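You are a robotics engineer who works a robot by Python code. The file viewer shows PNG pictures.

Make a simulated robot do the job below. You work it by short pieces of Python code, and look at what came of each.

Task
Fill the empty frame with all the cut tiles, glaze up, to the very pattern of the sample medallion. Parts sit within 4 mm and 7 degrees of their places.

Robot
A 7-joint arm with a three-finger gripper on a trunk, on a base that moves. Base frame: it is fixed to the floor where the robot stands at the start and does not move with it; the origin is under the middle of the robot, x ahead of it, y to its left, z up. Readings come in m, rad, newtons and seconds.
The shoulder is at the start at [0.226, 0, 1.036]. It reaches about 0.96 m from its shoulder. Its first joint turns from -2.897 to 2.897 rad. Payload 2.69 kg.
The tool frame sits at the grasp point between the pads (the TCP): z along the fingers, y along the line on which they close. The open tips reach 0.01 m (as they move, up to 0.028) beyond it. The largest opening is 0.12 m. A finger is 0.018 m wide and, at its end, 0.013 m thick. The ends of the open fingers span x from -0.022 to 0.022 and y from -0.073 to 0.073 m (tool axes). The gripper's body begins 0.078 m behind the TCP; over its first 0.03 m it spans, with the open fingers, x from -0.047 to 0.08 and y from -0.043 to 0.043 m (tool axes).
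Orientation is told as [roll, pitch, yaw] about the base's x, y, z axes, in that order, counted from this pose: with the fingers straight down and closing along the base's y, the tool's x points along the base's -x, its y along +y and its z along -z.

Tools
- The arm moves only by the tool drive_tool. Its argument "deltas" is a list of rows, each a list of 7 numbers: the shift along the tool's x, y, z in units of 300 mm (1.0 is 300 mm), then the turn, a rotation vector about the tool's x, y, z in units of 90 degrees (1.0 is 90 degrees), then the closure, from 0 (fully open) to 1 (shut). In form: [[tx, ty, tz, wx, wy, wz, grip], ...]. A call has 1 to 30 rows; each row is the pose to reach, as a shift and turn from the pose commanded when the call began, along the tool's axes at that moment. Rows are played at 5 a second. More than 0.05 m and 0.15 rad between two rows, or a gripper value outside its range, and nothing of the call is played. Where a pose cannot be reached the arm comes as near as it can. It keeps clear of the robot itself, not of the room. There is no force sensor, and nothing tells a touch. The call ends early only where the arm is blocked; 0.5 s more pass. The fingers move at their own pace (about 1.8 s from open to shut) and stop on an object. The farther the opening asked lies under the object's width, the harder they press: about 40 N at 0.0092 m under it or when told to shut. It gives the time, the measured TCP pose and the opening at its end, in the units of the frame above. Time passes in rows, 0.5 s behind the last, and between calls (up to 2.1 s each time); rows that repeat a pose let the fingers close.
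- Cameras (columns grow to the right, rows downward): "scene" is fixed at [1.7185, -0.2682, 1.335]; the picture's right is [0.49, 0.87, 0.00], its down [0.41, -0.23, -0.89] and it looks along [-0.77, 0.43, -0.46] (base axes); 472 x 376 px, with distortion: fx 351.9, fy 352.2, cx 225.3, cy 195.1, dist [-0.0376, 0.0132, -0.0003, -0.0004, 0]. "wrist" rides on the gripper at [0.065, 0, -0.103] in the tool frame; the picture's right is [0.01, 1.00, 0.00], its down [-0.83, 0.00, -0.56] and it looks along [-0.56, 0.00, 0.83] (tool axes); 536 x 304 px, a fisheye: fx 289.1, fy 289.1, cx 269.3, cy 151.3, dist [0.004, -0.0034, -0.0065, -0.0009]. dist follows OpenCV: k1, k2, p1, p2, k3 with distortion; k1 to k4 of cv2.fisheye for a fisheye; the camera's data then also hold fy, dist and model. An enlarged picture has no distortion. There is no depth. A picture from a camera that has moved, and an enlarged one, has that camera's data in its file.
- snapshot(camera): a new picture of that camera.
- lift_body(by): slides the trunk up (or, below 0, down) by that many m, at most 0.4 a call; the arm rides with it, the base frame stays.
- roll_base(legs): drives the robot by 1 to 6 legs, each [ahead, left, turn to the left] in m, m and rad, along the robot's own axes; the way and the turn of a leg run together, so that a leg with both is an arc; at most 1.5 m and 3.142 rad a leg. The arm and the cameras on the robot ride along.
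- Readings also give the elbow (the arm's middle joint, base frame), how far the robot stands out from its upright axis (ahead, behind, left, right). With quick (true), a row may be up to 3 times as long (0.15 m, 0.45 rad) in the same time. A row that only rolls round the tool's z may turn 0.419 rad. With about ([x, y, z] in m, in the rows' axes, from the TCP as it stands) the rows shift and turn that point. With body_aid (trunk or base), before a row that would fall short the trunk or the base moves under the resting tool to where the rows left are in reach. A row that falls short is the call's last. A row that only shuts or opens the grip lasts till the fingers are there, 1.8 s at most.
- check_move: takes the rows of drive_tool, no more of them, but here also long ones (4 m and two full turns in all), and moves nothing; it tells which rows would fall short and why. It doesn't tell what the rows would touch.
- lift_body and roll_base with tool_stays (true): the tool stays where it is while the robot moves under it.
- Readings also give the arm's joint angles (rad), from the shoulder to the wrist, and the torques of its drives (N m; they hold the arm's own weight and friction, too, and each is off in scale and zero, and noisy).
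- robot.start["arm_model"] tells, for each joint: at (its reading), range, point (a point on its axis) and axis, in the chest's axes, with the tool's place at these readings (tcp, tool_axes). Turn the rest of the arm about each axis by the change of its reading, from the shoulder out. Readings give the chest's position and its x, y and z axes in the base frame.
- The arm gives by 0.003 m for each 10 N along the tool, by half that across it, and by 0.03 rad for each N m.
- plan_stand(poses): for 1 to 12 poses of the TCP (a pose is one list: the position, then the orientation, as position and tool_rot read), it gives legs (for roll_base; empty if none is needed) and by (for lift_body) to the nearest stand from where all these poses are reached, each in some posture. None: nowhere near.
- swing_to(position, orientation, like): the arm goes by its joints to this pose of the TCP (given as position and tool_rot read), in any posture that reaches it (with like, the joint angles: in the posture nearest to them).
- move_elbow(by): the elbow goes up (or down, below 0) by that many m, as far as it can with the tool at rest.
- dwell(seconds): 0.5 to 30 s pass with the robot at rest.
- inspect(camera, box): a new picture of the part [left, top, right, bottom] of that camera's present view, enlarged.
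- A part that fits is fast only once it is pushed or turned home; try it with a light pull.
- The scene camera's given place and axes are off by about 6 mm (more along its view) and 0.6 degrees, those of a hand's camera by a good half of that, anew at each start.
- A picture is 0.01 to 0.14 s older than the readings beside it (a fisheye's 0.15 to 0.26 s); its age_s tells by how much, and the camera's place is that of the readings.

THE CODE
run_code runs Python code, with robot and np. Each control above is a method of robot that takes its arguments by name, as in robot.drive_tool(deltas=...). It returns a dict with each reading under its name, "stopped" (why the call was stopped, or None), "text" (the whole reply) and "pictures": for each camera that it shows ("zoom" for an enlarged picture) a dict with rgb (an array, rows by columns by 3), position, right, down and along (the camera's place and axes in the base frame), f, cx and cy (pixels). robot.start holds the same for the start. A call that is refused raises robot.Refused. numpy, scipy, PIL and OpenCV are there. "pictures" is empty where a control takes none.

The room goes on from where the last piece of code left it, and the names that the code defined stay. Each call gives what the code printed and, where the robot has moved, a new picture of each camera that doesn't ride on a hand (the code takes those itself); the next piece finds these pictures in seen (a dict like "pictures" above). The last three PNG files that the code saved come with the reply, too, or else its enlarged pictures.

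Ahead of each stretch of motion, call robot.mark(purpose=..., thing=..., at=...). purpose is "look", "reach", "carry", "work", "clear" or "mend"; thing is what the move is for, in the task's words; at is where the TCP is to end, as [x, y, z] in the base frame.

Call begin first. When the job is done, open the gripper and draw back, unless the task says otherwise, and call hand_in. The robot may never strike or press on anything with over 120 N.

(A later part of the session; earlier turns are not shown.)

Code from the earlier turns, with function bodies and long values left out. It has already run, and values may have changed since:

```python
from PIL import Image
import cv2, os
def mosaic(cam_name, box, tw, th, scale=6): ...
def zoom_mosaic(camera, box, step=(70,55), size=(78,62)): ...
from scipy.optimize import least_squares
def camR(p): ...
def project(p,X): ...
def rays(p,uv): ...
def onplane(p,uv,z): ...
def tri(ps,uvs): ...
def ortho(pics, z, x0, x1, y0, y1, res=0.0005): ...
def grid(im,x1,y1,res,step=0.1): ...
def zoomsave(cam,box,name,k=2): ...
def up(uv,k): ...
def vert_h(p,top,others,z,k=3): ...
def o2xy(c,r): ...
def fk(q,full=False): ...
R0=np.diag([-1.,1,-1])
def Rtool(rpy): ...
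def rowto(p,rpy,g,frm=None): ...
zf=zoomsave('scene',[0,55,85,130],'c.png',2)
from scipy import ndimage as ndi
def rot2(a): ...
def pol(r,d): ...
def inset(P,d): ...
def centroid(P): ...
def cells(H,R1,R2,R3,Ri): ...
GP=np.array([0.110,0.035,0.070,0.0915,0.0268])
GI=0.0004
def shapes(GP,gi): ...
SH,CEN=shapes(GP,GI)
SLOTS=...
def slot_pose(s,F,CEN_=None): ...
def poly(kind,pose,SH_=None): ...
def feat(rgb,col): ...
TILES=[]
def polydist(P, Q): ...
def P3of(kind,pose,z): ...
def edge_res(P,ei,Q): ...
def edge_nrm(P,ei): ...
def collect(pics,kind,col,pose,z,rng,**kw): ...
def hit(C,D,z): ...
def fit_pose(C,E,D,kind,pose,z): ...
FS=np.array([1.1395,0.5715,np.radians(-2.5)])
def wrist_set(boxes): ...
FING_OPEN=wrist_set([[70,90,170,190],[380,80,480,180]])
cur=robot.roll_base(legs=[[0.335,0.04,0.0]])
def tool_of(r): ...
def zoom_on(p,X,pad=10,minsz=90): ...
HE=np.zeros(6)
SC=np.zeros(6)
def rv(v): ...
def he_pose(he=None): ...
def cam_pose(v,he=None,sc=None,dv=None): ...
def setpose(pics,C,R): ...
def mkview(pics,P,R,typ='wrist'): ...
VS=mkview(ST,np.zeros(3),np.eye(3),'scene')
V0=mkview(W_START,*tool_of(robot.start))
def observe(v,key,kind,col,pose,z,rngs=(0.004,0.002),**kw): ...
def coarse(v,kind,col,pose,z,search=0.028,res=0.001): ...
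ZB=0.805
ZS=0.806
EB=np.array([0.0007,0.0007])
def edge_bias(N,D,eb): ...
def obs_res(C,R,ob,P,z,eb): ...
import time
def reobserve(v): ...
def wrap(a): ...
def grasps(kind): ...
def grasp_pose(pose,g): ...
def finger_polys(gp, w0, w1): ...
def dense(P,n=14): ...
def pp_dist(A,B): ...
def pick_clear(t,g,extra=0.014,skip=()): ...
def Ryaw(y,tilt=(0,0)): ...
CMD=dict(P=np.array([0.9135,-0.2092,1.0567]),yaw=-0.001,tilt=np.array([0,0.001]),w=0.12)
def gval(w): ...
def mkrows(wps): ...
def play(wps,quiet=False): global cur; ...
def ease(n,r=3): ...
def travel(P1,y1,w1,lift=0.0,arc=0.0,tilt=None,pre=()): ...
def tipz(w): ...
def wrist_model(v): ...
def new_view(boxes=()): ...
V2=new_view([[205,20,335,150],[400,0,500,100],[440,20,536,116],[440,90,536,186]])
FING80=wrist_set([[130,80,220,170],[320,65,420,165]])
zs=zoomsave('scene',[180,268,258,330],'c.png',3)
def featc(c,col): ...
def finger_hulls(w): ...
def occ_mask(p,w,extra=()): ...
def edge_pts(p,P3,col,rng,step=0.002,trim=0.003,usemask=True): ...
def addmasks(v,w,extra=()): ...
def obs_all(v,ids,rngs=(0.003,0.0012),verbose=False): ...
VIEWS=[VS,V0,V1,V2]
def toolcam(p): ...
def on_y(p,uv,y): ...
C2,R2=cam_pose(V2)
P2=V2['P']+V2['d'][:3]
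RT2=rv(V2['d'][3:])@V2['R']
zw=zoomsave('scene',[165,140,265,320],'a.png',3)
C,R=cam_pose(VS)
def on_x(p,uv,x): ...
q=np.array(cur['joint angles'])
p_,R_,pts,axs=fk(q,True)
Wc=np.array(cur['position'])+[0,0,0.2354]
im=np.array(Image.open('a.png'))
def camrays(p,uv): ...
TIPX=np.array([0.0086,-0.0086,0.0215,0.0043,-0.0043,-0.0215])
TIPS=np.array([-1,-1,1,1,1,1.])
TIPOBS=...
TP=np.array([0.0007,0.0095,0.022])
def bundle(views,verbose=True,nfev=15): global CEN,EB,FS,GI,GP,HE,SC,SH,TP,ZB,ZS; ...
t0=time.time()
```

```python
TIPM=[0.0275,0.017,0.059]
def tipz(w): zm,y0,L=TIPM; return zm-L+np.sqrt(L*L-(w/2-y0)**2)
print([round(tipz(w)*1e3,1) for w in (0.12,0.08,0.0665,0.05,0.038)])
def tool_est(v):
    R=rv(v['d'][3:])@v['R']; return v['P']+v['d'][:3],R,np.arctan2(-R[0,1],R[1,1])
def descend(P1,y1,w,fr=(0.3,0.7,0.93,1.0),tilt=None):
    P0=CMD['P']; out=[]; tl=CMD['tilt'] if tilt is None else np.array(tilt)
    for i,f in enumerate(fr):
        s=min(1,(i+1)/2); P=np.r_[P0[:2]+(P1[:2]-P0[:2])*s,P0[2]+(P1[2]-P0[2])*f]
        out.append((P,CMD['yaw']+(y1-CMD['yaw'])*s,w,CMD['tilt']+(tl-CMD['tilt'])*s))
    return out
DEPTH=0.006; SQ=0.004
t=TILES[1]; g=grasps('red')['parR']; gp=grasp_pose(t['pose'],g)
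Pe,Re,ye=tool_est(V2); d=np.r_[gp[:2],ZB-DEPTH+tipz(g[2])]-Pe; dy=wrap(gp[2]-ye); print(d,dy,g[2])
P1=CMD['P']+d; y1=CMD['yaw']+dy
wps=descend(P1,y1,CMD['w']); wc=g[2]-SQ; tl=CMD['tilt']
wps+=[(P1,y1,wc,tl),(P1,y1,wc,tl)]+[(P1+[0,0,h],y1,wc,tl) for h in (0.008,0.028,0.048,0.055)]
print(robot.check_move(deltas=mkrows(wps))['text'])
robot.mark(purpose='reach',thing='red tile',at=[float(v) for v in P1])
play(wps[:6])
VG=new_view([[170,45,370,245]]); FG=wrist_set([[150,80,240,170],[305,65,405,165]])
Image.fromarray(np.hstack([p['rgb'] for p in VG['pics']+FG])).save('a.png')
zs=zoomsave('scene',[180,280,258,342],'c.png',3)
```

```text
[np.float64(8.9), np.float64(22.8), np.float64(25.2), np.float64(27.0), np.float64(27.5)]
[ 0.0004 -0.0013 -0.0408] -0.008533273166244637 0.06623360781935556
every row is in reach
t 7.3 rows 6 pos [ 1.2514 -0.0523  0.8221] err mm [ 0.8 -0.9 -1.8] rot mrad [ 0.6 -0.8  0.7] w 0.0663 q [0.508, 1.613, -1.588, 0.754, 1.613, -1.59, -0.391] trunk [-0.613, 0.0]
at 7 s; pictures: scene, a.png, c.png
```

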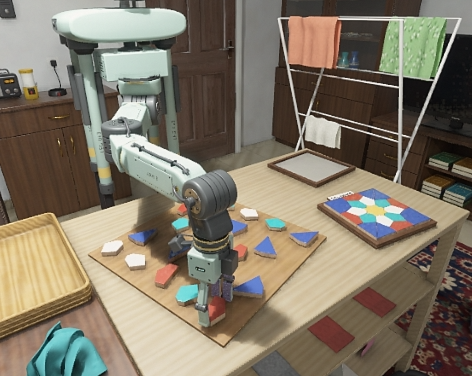

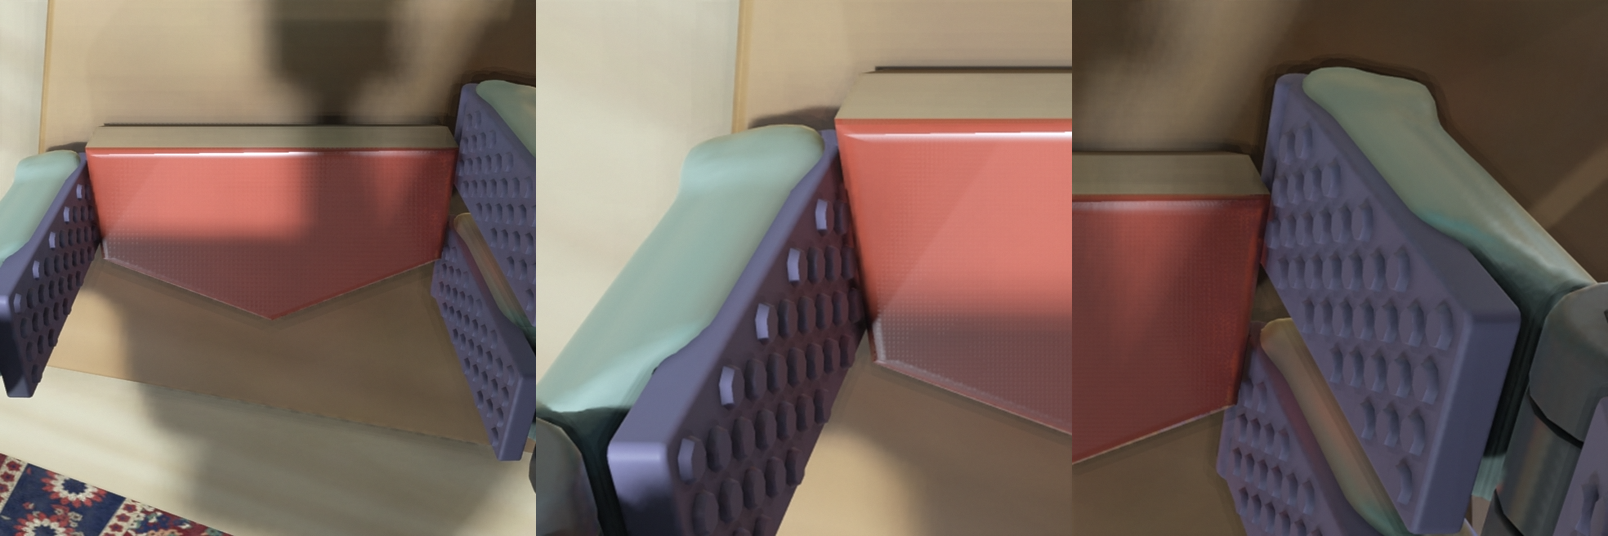

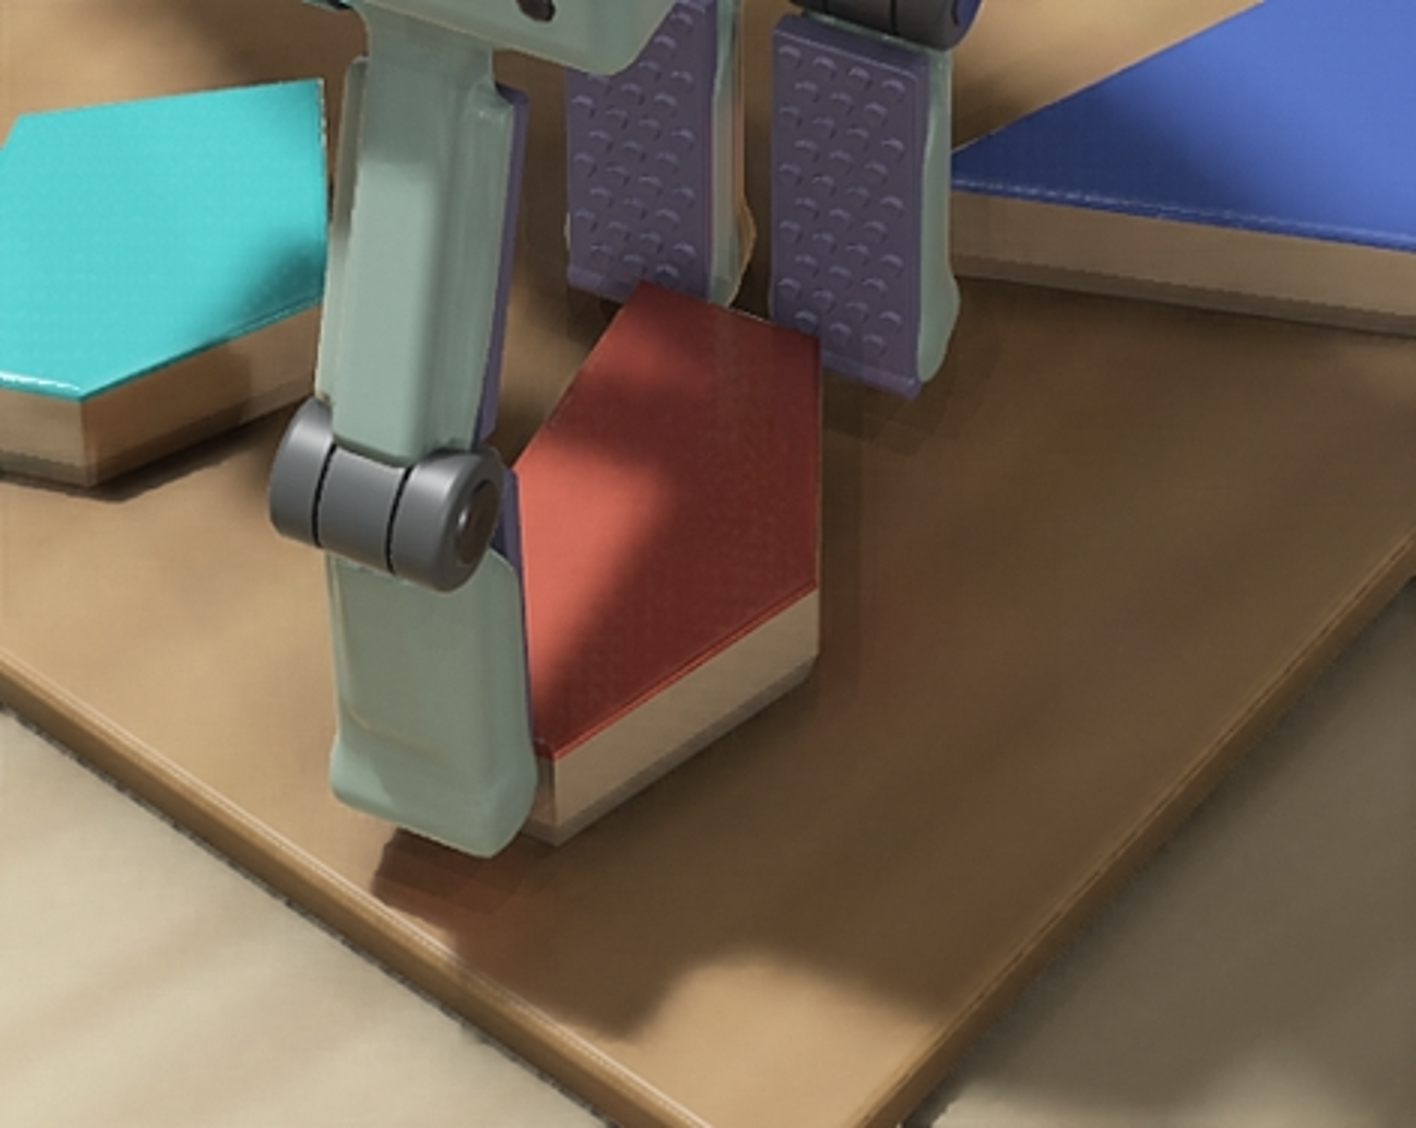

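```python
def ucam():
    c,rc=he_pose(); return R0@c, R0@rc       # camera in the upright tool frame
def inhand(v,kind,col,g,z0=None,tilt_sd=0.02,show=None,h0=None,rngs=(0.004,0.0015,0.001)):
    C,R=ucam(); pics=[dict(p,mask=None) for p in v['pics']]; setpose(pics,C,R)
    a=np.pi/2-g[1]; z0=-(tipz(g[2])-DEPTH) if z0 is None else z0
    x=np.r_[-(rot2(a)@g[0]),a,z0,0,0] if h0 is None else h0.copy()
    def P3(x):
        P=SH[kind]@rot2(x[2]).T; return np.c_[P,np.zeros(len(P))]@rv([x[4],x[5],0]).T+[x[0],x[1],x[3]]
    for rng in rngs:
        E=[];D=[]
        for p in pics:
            e=edge_pts(p,P3(x),col,rng,step=0.001,trim=0.002)
            if len(e): E.append(e[:,0].astype(int)); D.append(camrays(p,e[:,1:])); p['e']=e
        E=np.concatenate(E); D=np.concatenate(D)
        def fun(x):
            Rt=rv([x[4],x[5],0]); Cl=Rt.T@(C-[x[0],x[1],x[3]])
            r,_=obs_res(Cl,Rt.T@R,(kind,E,D),SH[kind]@rot2(x[2]).T,0,EB)
            e=r/0.00008; e=np.sign(e)*np.sqrt(2*np.log1p(e*e/2))
            return np.r_[e*np.sqrt(min(1,30/len(e))),x[4:]/tilt_sd,(x[3]-z0)/0.003]
        s=least_squares(fun,x,x_scale=[1,1,30,1,30,30]); x=s.x
    Rt=rv([x[4],x[5],0]); r,_=obs_res(Rt.T@(C-[x[0],x[1],x[3]]),Rt.T@R,(kind,E,D),SH[kind]@rot2(x[2]).T,0,EB)
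    sd=np.sqrt(np.diag(np.linalg.inv(s.jac.T@s.jac)))
    print('in hand: off mm',np.round((x[:2]+rot2(a)@g[0])*1e3,2),'turn deg %.2f'%np.degrees(wrap(x[2]-a)),'depth %.2f'%((x[3]+tipz(v['w']))*1e3),'tilt mrad',np.round(x[4:]*1e3,1),'n',np.bincount(E,minlength=len(SH[kind])),'mad %.3f'%(np.median(np.abs(r))*1e3),'sd',np.round(sd*1e3,2))
    if show:
        p=pics[0]; im=cv2.resize(p['rgb'],None,fx=2,fy=2,interpolation=cv2.INTER_CUBIC)
        cv2.polylines(im,[np.int32(((project(p,P3(x))+.5)*2-.5)*16)],True,(0,255,0),1,cv2.LINE_AA,4)
        for e in p['e']: cv2.circle(im,tuple(np.int32(np.round((e[1:]+.5)*2-.5))),1,(0,0,0),-1)
        Image.fromarray(im).save(show)
    return x,P3(x)
hx,hP=inhand(VG,'red','red',g,show='a.png')
C,R=cam_pose(VS); setpose([zs],C,R)
print(on_y(FG[1],[[1277-1072,79],[1218-1072,470]],0.03315+0.0001)*1e3, tipz(0.0663))
robot.mark(purpose='carry',thing='red tile',at=[0.796,0.517,0.826])
play(wps[6:])
VL=new_view([[170,45,370,245]])
hx2,hP2=inhand(VL,'red','red',g,show='b.png')
```

```text
in hand: off mm [-1.05 -0.36] turn deg 0.09 depth 5.12 tilt mrad [12.   7.8] n [33 19 63 15 14] mad 0.041 sd [0.08 0.1  4.31 0.15 9.28 3.84]
[[ 21.606   33.25    25.5988]
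 [-21.8978  33.25    25.0421]] 0.025246607828133656
t 8.5 rows 4 pos [ 1.2515 -0.0518  0.8792] err mm [ 0.9 -0.4  0.3] rot mrad [ 1.8 -2.4  0.7] w 0.0663 q [0.485, 1.698, -1.583, 0.707, 1.663, -1.658, -0.414] trunk [-0.613, 0.0]
in hand: off mm [-0.92 -0.46] turn deg 0.30 depth 4.86 tilt mrad [14.   1.5] n [33 19 63 16 13] mad 0.043 sd [0.08 0.1  4.41 0.14 9.69 4.26]
at 8 s; pictures: scene, a.png, b.png
```

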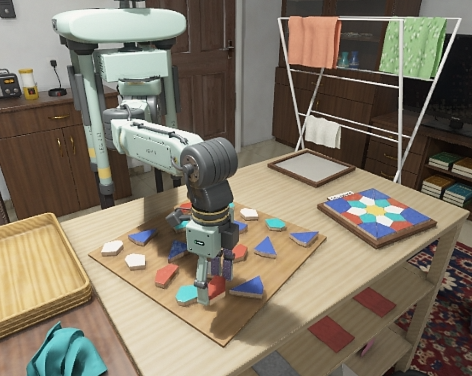

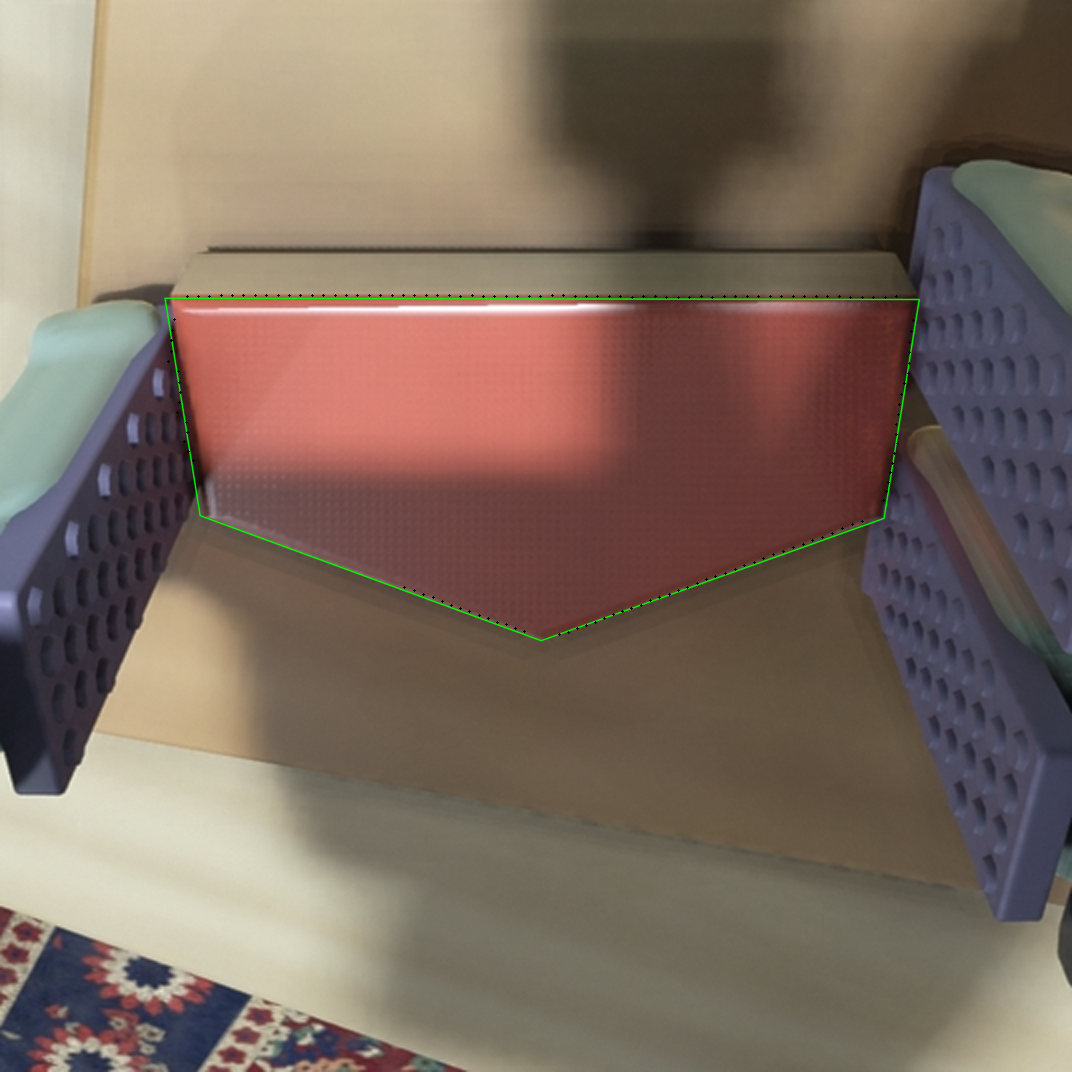

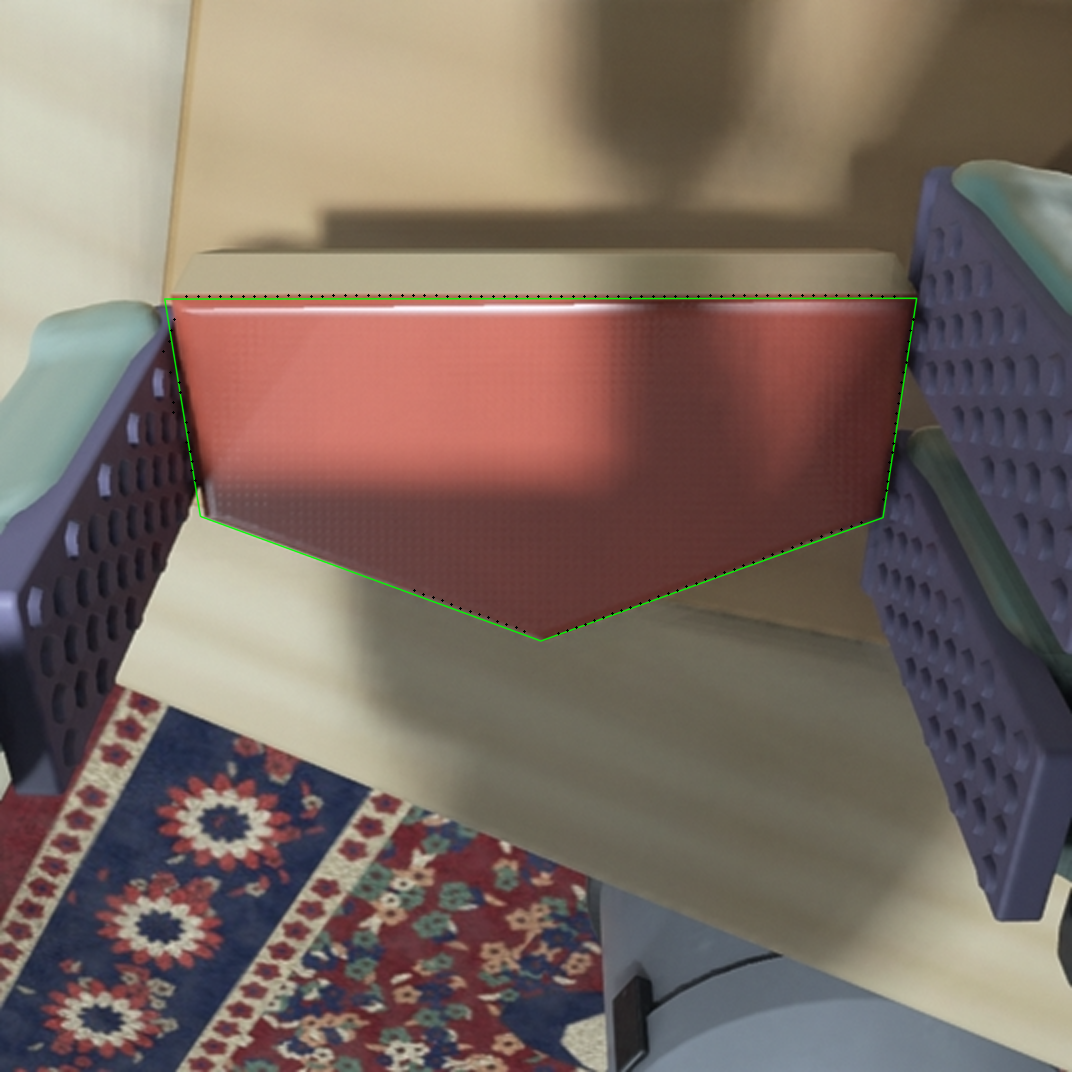

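```python
HI=0.1052; TK=0.0143; RIM=0.007; ZT=ZB+0.002   # frame inner half size, tile thickness, rim height, top of laid tiles
def sq(h): return np.array([[h,-h],[h,h],[-h,h],[-h,-h]])
def frame_poly(F,h=None): return sq(HI if h is None else h)@rot2(F[2]).T+F[:2]
def frame_obs(v,F,rng,hidden=None):
    """edges between the grey floor and the brown rim"""
    C,R=cam_pose(v); setpose(v['pics'],C,R); P=frame_poly(F); E=[];D=[]; zf_=ZT-TK
    ds=0.00005; s=np.arange(-rng-0.0015,rng+0.001,ds); k=int(0.001/ds)
    for p in v['pics']:
        if '_g' not in p: p['_g']=cv2.GaussianBlur(p['rgb'].astype(np.float32),(0,0),0.6)
        f=p['_g']; h,w=f.shape[:2]; p['fe']=[]
        for i in range(4):
            a,b=P[i],P[(i+1)%4]; e=(b-a)/np.linalg.norm(b-a); n=np.array([e[1],-e[0]])
            side=(C[:2]-a)@n
            if abs(side)<0.006: continue
            z=zf_+RIM if side>0 else zf_
            ts=np.arange(0.004,2*HI-0.004,0.002); X=a+ts[:,None,None]*e+s[None,:,None]*n; X=np.concatenate([X,np.full(X.shape[:2]+(1,),z)],2)
            uv=project(p,X); ok=(uv[...,0].min(1)>2)&(uv[...,0].max(1)<w-3)&(uv[...,1].min(1)>2)&(uv[...,1].max(1)<h-3)&(((X-C)@R[:,2]).min(1)>0.02)
            if not ok.any(): continue
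            U,V=uv[...,0].astype(np.float32),uv[...,1].astype(np.float32)
            if p.get('mask') is not None: ok&=cv2.remap(p['mask'],U,V,cv2.INTER_NEAREST).max(1)==0
            if p.get('tmask') is not None: ok&=cv2.remap(p['tmask'],U,V,cv2.INTER_NEAREST).max(1)==0
            pr=cv2.remap(f,U,V,cv2.INTER_LINEAR)
            for j in np.nonzero(ok)[0]:
                c=pr[j]; lum=c.mean(1); ch=(c[:,0]-c[:,2])/(lum+8); cin=np.median(ch[:k])
                if abs(cin)>0.22 or np.median(lum[:k])<35: continue
                idx=np.nonzero(ch[k:]>cin+0.2)[0]
                if len(idx)==0: continue
                i1=idx[0]+k; pxs=np.linalg.norm(uv[j,-1]-uv[j,0])/len(s); m=max(2,int(1.2/pxs))
                if i1+m+2>=len(s) or i1-4*m<0: continue
                vv=lum-1.0*(c[:,0]-c[:,2]); gr=np.zeros(len(s)); gr[m:-m]=vv[:-2*m]-vv[2*m:]
                lo_=i1-3*m; i2=lo_+int(np.argmax(gr[lo_:i1+m]))
                E.append(i); D.append(camrays(p,uv[j,i2])[0]); p['fe'].append(uv[j,i2])
    return ('frame',np.array(E,int),np.array(D).reshape(-1,3))
def frame_res(C,R,ob,F,hi,zfl,rim):
    _,E,Dc=ob; P=frame_poly(F,hi); N=edge_nrm(P,E); D=Dc@R.T; dn=(D[:,:2]*N).sum(1)
    z=np.where(dn<0,zfl+rim,zfl); t=(z-C[2])/D[:,2]; Q=(C+D*t[:,None])[:,:2]
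    al=np.arctan2(np.abs(dn),-D[:,2]); b=np.where(dn<0,RB*(np.cos(al)+np.sin(al)-1)/np.cos(al),0)
    return (edge_res(P,E,Q)-b)*np.cos(al),t
RB=0.0006
FF=np.array([0.783,0.599,np.radians(10.4)])
C,R=cam_pose(VS)
for rng in (0.012,0.004,0.002):
    ob=frame_obs(VS,FF,rng)
    r=least_squares(lambda x:frame_res(C,R,ob,x[:3],x[3],ZT-TK,RIM)[0],np.r_[FF,HI],loss='soft_l1',f_scale=0.0002); FF=r.x[:3]; print(r.x,np.bincount(ob[1]),np.median(np.abs(r.fun))*1e3)
VS['obs'][('f',0)]=ob
robot.mark(purpose='carry',thing='red tile',at=[0.799,0.512,0.826])
before=cur
cur=robot.roll_base(legs=[[-0.008,0.10,0.0]]); print(cur['text'])
```

```text
[0.7846 0.6001 0.183  0.1047] [118 121 109 108] 0.06286522927627565
[0.7846 0.6001 0.1829 0.1047] [130 126 114 112] 0.05758361301671323
[0.7846 0.6    0.1824 0.1047] [132   0 102  38] 0.057069139678290304
time: 10.2
position: [1.2437, 0.0462, 0.8785]
tool_rot: [0.0, -0.001, 0.637]
gripper_width: 0.0663
joint angles: [0.485, 1.698, -1.583, 0.707, 1.663, -1.658, -0.414]
joint torques: [0.27, 26.28, 6.19, -0.88, -0.04, -0.02, -0.09]
elbow: [0.8854, 0.0004, 1.0762]
trunk travel left (down, up): [-0.611, 0.002]
robot x, y, heading: [0.3214, 0.132, -0.001]
stands out: [0.963, 0.306, 0.306, 0.306]
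chest position: [0.4536, 0.1362, 1.0351]
chest axes: [[1.0, -0.0002, -0.0001], [0.0002, 1.0, -0.0001], [0.0001, 0.0001, 1.0]]
at 10 s; pictures: scene
```

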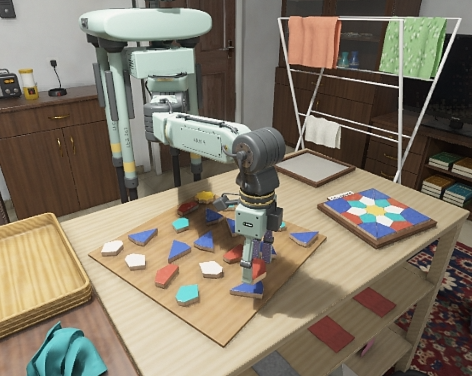

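```python
CMD['P']=CMD['P']+[-0.0078,0.098,0]
VS['obs'][('f',0)]=frame_obs(VS,FF,0.004); HI=0.1048
def slot_index(kind,col,k):
    for i,s in enumerate(SLOTS):
        if s[0]==kind and s[1]==col and int(s[2]/(np.pi/2)+1e-6)==k: return i
def tool_for(sp,h):
    y=sp[2]-h[2]; return np.r_[sp[:2]-rot2(y)@h[:2],ZT-h[3]],y
def near(a,ref): return ref+wrap(a-ref)
hx,hP=inhand(VL,'red','red',g,tilt_sd=0.005)
si=slot_index('red','red',3); sp=slot_pose(SLOTS[si],FF)
Pp,yp=tool_for(sp,hx); yp=near(yp,CMD['yaw']); print(Pp,np.degrees(yp))
wps=travel(Pp+[0,0,0.026],yp,CMD['w'],arc=0.015)
print(len(wps),robot.check_move(deltas=mkrows(wps))['text'])
robot.mark(purpose='carry',thing='red tile',at=[float(v) for v in Pp])
play(wps)
pwn=robot.snapshot(camera='wrist')['pictures']['wrist']
Image.fromarray(pwn['rgb']).resize((1072,608),Image.LANCZOS).save('w0.png')
```

```text
in hand: off mm [-0.91 -0.36] turn deg 0.01 depth 4.89 tilt mrad [ 1.9 -1.8] n [33 19 63 16 13] mad 0.045 sd [0.07 0.06 2.35 0.14 4.54 3.04]
[0.8009 0.5094 0.8261] 100.44390007648856
16 every row is in reach
t 13.8 rows 16 pos [0.8023 0.5076 0.8512] err mm [ 1.4 -1.8 -0.9] rot mrad [ 3.3 -1.4 -0.1] w 0.0663 q [0.028, 1.723, -1.525, 1.998, 1.724, -1.545, 0.216] trunk [-0.611, 0.002]
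at 14 s; pictures: scene, w0.png
```

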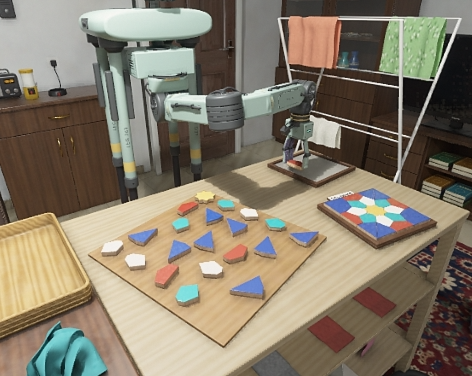

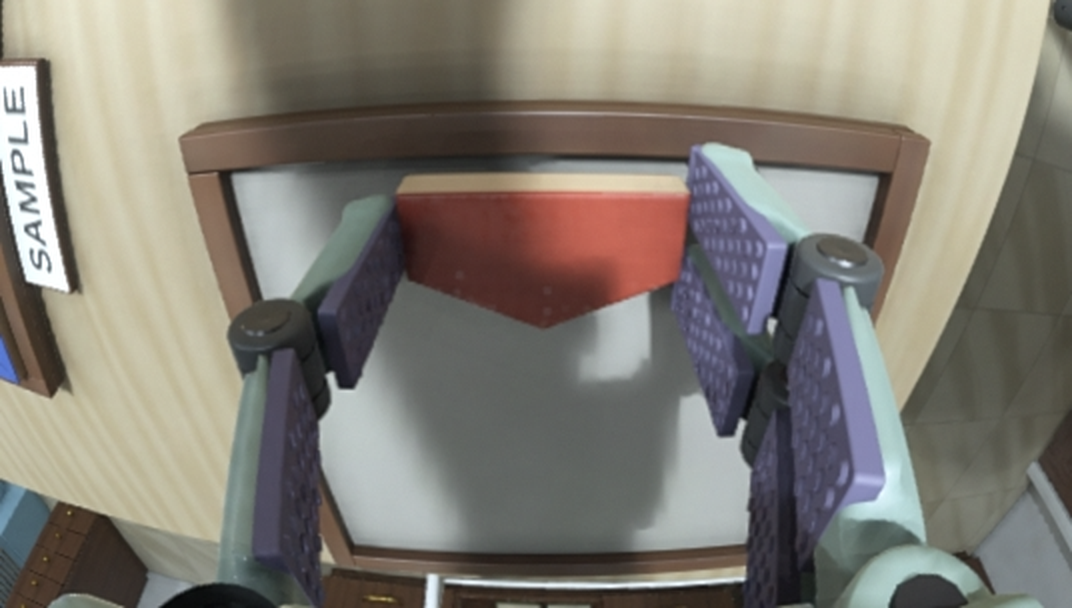

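```python
BOXH=[170,45,370,245]
BOXF=[[60,0,220,160],[190,0,350,160],[320,0,480,160],[100,144,260,304],[230,144,390,304]]
def held_hull(kind,h):
    P=SH[kind]@rot2(h[2]).T+h[:2]; P=inset(P,-0.001)
    X=np.vstack([np.c_[P,np.full(len(P),h[3])],np.c_[P,np.full(len(P),h[3]-TK)]])
    return X@R0      # to tool frame
VH=new_view([BOXH]); hx,hP=inhand(VH,'red','red',g,tilt_sd=0.005)
V3=new_view(BOXF); addmasks(V3,V3['w'],[held_hull('red',hx)])
def view_fit_frame(v,rngs=(0.006,0.003),free_hi=False):
    for rng in rngs:
        ob=frame_obs(v,FF,rng)
        def fun(x):
            C,R=cam_pose(v,dv=x[:6]); r,t=frame_res(C,R,ob,FF,HI+x[6],ZT-TK,RIM+x[7]); e=r/(0.00004+t*0.0003); e=np.sign(e)*np.sqrt(2*np.log1p(e*e/2))
            return np.r_[e*np.sqrt(min(1,60/len(e))),x[:6]/np.r_[[0.002]*3,[0.003]*3],x[6]/0.0003,x[7]/0.0005]
        s=least_squares(fun,np.r_[v['d'],0,0],x_scale=0.001); v['d']=s.x[:6]
        C,R=cam_pose(v); r,t=frame_res(C,R,ob,FF,HI+s.x[6],ZT-TK,RIM+s.x[7])
        print(s.x*1e3,np.bincount(ob[1]),'mad',np.median(np.abs(r))*1e3,[round(np.median(r[ob[1]==i])*1e3,2) for i in set(ob[1])])
    v['obs'][('f',0)]=ob
view_fit_frame(V3)
ims=[]
for p in V3['pics']:
    im=p['rgb'].copy(); im[p['mask']>0]=im[p['mask']>0]//2+60
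    for e in p['fe']: cv2.circle(im,tuple(np.int32(np.round(e))),1,(0,255,0),-1)
    ims.append(im)
Image.fromarray(np.vstack([np.hstack(ims[:3]),np.hstack(ims[3:]+[VH['pics'][0]['rgb']])])).save('a.png')
```

```text
in hand: off mm [-0.39  0.07] turn deg -0.02 depth 3.77 tilt mrad [2.1 2.7] n [33 19 63 18 33] mad 0.041 sd [0.07 0.06 2.41 0.13 4.24 2.85]
[ 2.2941 -1.9331 -0.9578 12.2594  1.8422  0.6738 -0.0727  0.5049] [20 90  8 47] mad 0.07651518097960906 [np.float64(0.02), np.float64(-0.01), np.float64(0.01), np.float64(0.03)]
[ 2.4835 -1.6481 -0.9374 11.3076  3.2424  3.766  -0.0658  0.4758] [21 91  9 49] mad 0.07680604542402246 [np.float64(0.0), np.float64(0.01), np.float64(0.01), np.float64(-0.02)]
at 14 s; pictures: a.png
```

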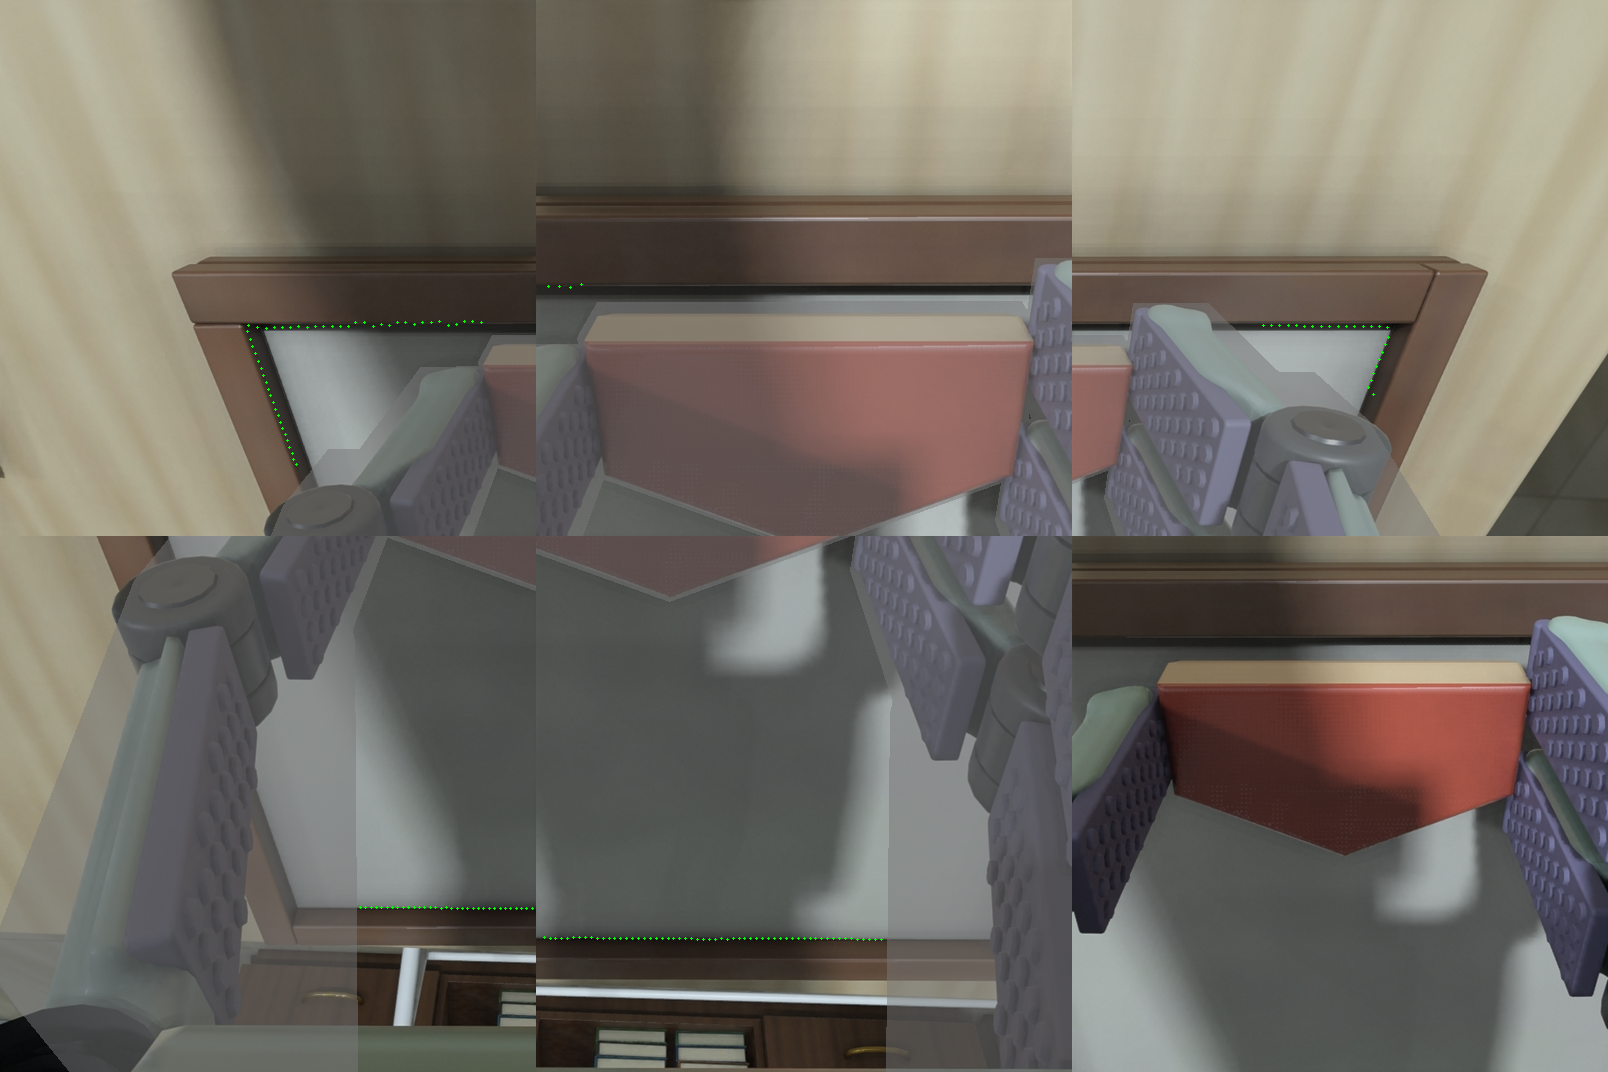

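```python
ZZ=wrist_set([[85,55,145,115],[410,55,470,115],[185,70,265,150],[290,70,370,150]])
Image.fromarray(np.vstack([np.hstack([np.uint8(255*(p['rgb']/255.)**0.7) for p in ZZ[:2]]),np.hstack([np.uint8(255*(p['rgb']/255.)**0.7) for p in ZZ[2:]])])).resize((1500,1500),Image.BICUBIC).save('a.png')
a=VL['pics'][0]['rgb'][110:340,60:490]; b=VH['pics'][0]['rgb'][110:340,60:490]
Image.fromarray(np.vstack([a,b])).resize((430*3,460*3),Image.BICUBIC).save('b.png')
print([(p['f'],p['cx'],p['cy']) for p in (VL['pics'][0],VH['pics'][0],VG['pics'][0])])
```

```text
[(708.6, 265.7, 286.0), (708.6, 265.7, 286.0), (708.6, 265.7, 286.0)]
at 14 s; pictures: a.png, b.png
```

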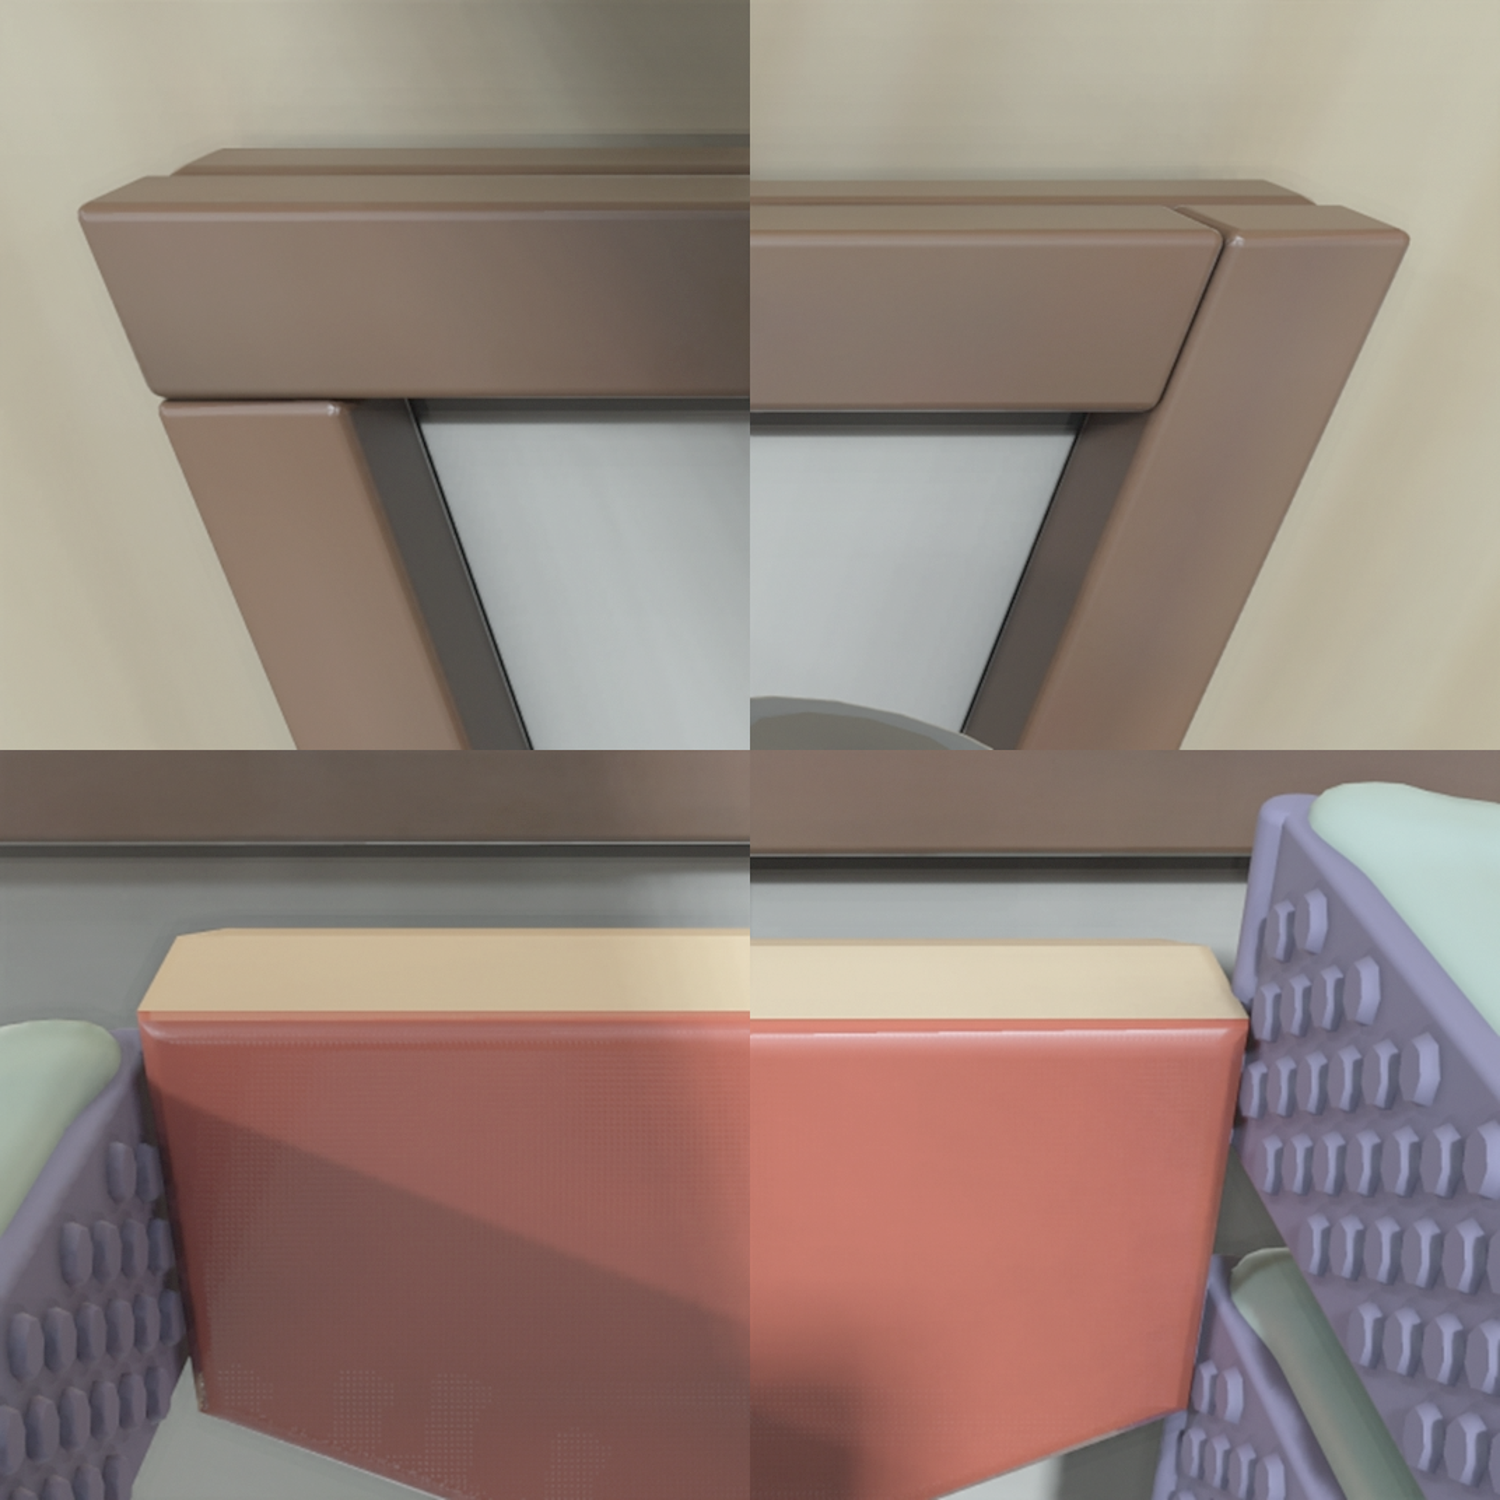

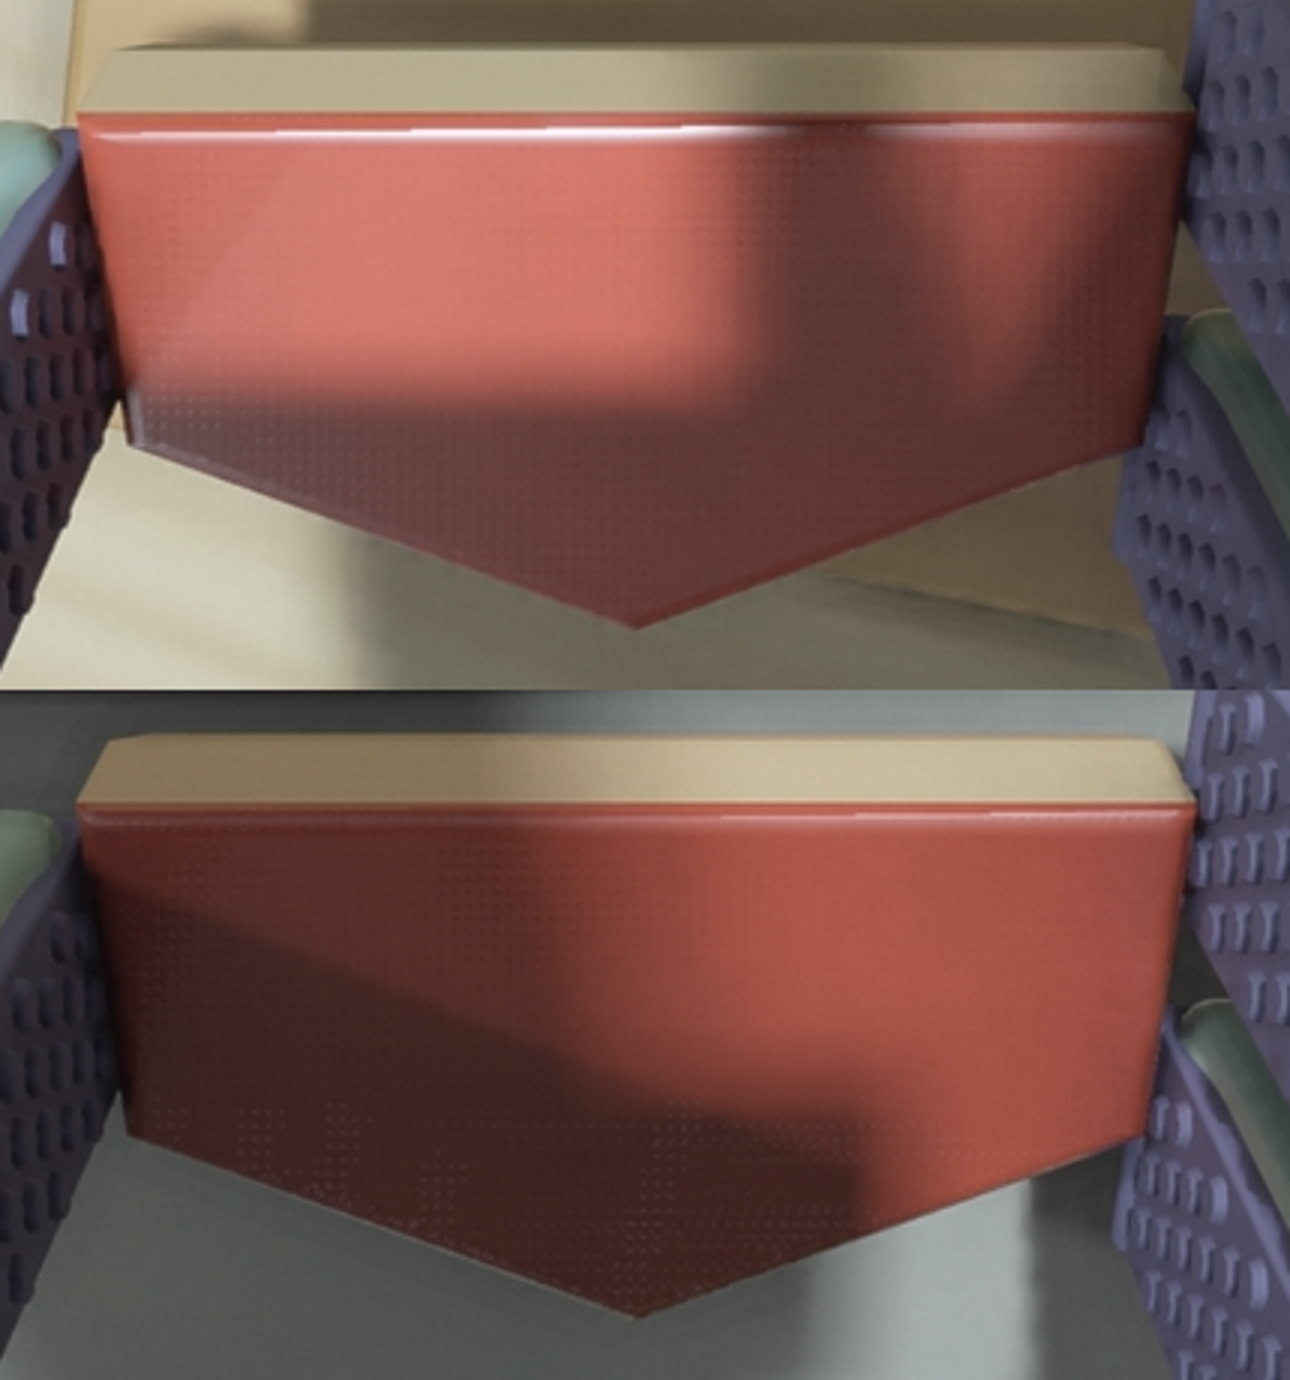

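```python
FR=dict(hi=0.1048,ho=0.1168,zfl=ZT-TK,rim=0.007)
def frame_obs(v,F,rng,types=(0,1,2)):
    C,R=cam_pose(v); setpose(v['pics'],C,R); E=[];D=[];T=[]
    ds=0.00005; s=np.arange(-rng-0.0012,rng+0.0012,ds); k=int(0.0008/ds)
    for p in v['pics']:
        if '_g' not in p: p['_g']=cv2.GaussianBlur(p['rgb'].astype(np.float32),(0,0),0.6)
        f=p['_g']; h,w=f.shape[:2]; p['fe']=[]
        for ty in types:
          hs=FR['ho'] if ty==2 else FR['hi']; P=frame_poly(F,hs); z=FR['zfl']+(FR['rim'] if ty else 0)
          for i in range(4):
            a,b=P[i],P[(i+1)%4]; e=(b-a)/np.linalg.norm(b-a); n=np.array([e[1],-e[0]]); side=(C[:2]-a)@n
            if (ty==1 and side<0.006) or (ty!=1 and side>-0.008): continue
            if ty==0 and i==3 and rng>0.002: continue
            ts=np.arange(0.006,2*hs-0.006,0.003); sub=np.array([-0.001,0,0.001])
            X=a+(ts[:,None]+sub).reshape(-1)[:,None,None]*e+s[None,:,None]*n; X=np.concatenate([X,np.full(X.shape[:2]+(1,),z)],2)
            uv=project(p,X); ok=(uv[...,0].min(1)>2)&(uv[...,0].max(1)<w-3)&(uv[...,1].min(1)>2)&(uv[...,1].max(1)<h-3)&(((X-C)@R[:,2]).min(1)>0.02)
            if not ok.any(): continue
            U,V=uv[...,0].astype(np.float32),uv[...,1].astype(np.float32)
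            for mk in ('mask','tmask'):
                if p.get(mk) is not None: ok&=cv2.remap(p[mk],U,V,cv2.INTER_NEAREST).max(1)==0
            pr=cv2.remap(f,U,V,cv2.INTER_LINEAR).reshape(len(ts),3,len(s),3).mean(1); ok=ok.reshape(-1,3).all(1); uv=uv[1::3]
            for j in np.nonzero(ok)[0]:
                c=pr[j]; lum=c.mean(1); ch=(c[:,0]-c[:,2])/(lum+8); pxs=np.linalg.norm(uv[j,-1]-uv[j,0])/len(s); m=max(2,int(1.2/pxs))
                if 2*m>len(s)//2: continue
                if ty==0:
                    if abs(np.median(ch[:k]))>0.22: continue
                    vv=-lum/(np.median(lum[:k])+10); thr=0.12
                elif ty==1:
                    if abs(np.median(ch[:k]))>0.22 or np.median(ch[-k:])<0.2: continue
                    m=max(m,4); vv=ch; thr=0.08
                else:
                    if np.median(ch[:k])<0.15: continue
                    vv=c[:,1]/(np.median(c[-k:,1])+10); thr=0.14
                gr=np.zeros(len(s)); gr[m:-m]=vv[2*m:]-vv[:-2*m]; gr=ndi.uniform_filter1d(gr,m); i2=int(np.argmax(gr))
                if gr[i2]<thr or abs(s[i2])>rng+0.0003: continue
                E.append(i); T.append(ty); D.append(camrays(p,uv[j,i2])[0]); p['fe'].append(uv[j,i2])
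    return (np.array(T,int),np.array(E,int),np.array(D).reshape(-1,3))
def frame_res(C,R,ob,F,fr):
    T,E,Dc=ob; P=frame_poly(F,fr[0]); N=edge_nrm(P,E); D=Dc@R.T; dn=(D[:,:2]*N).sum(1)
    z=fr[2]+np.where(T>0,fr[3],0); t=(z-C[2])/D[:,2]; Q=(C+D*t[:,None])[:,:2]
    al=np.arctan2(np.abs(dn),-D[:,2]); bv=RB*(np.cos(al)+np.sin(al)-1)/np.cos(al)
    b=np.choose(T,[0*bv,bv,fr[1]-fr[0]-bv])
    return (edge_res(P,E,Q)-b)*np.cos(al),t
def frv(): return np.array([FR['hi'],FR['ho'],FR['zfl'],FR['rim']])
RB=0.0008
def rob(e): return np.sign(e)*np.sqrt(2*np.log1p(e*e/2))
def frame_w(ob):
    key=ob[0]*4+ob[1]; n=np.bincount(key,minlength=12)[key]; return np.sqrt(np.minimum(1,6/np.maximum(n,1)))
def frame_rep(r,ob):
    key=ob[0]*4+ob[1]; return ' '.join('t%ds%d:%d/%.2f'%(k//4,k%4,(key==k).sum(),np.median(r[key==k])*1e3) for k in sorted(set(key)))
V3['d']=np.zeros(6)
for rng in (0.005,0.003,0.0015):
    ob=frame_obs(V3,FF,rng); obs=frame_obs(VS,FF,max(rng,0.003)); Cs,Rs=cam_pose(VS)
    def fun(x):
        C,R=cam_pose(V3,dv=x[:6]); r,t=frame_res(C,R,ob,x[6:9],x[9:]); r2,t2=frame_res(Cs,Rs,obs,x[6:9],x[9:])
        return np.r_[rob(r/(0.00005+t*0.0003))*frame_w(ob),rob(r2/0.0003)*frame_w(obs),x[:6]/np.r_[[0.002]*3,[0.003]*3],(x[11]-0.7915)/0.001,(x[12]-0.007)/0.001]
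    s=least_squares(fun,np.r_[V3['d'],FF,frv()],x_scale=0.001); x=s.x; V3['d']=x[:6]; FF=x[6:9]; FR.update(hi=x[9],ho=x[10],zfl=x[11],rim=x[12])
    print(x[:6]*1e3,FF,x[9:]*1e3); print(frame_rep(frame_res(*cam_pose(V3),ob,FF,frv())[0],ob)); print(frame_rep(frame_res(Cs,Rs,obs,FF,frv())[0],obs))
V3['obs'][('f',0)]=ob; VS['obs'][('f',0)]=obs
def show_view(v,name='a.png',extra=()):
    ims=[]
    for p in v['pics']:
        im=np.uint8(255*(p['rgb']/255.)**0.8)
        for e in p.get('fe',[]): cv2.circle(im,tuple(np.int32(np.round(e))),1,(0,255,0),-1)
        for X,col in extra:
            if ((X-p['position'])@p['along']).min()>0.02: cv2.polylines(im,[np.int32(np.clip(project(p,X),-1e4,1e4)*16)],True,col,1,cv2.LINE_AA,4)
        ims.append(im)
    while len(ims)%3: ims.append(ims[0]*0)
    Image.fromarray(np.vstack([np.hstack(ims[i:i+3]) for i in range(0,len(ims),3)])).save(name)
show_view(V3)
```

```text
[ 2.636  -0.3238  1.8893 -1.7977 -1.5059 -0.015 ] [0.7827 0.6019 0.1824] [105.4429 118.2972 789.9857   7.5204]
t0s1:59/-0.03 t0s2:5/-0.01 t1s3:31/-0.02 t2s0:21/-0.01 t2s1:59/0.09 t2s2:12/-0.00
t0s1:82/0.08 t0s2:73/-0.00 t1s0:84/-0.03 t1s3:73/0.07 t2s1:45/0.08 t2s2:93/-0.04
[ 2.6699 -0.2912  1.9069 -1.9869 -1.2839  0.0639] [0.7826 0.6019 0.1824] [105.4354 118.3244 789.9772   7.5107]
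t0s0:12/-0.00 t0s1:60/-0.03 t0s2:6/0.00 t1s3:32/-0.01 t2s0:25/0.01 t2s1:60/0.03 t2s2:14/0.00
t0s1:83/0.07 t0s2:76/0.00 t1s0:86/-0.01 t1s3:75/0.08 t2s1:46/0.08 t2s2:96/-0.05
[ 2.6866 -0.2008  1.9251 -2.301  -1.2126  0.2869] [0.7827 0.6019 0.1823] [105.4326 118.3103 789.9968   7.5103]
t0s0:13/-0.00 t0s1:60/-0.02 t0s2:6/0.00 t1s3:67/0.01 t2s0:27/-0.00 t2s1:60/0.02 t2s2:15/-0.01
t0s1:83/0.06 t0s2:76/-0.00 t1s0:86/-0.01 t1s3:75/0.08 t2s1:46/0.07 t2s2:96/-0.06
at 14 s; pictures: a.png
```

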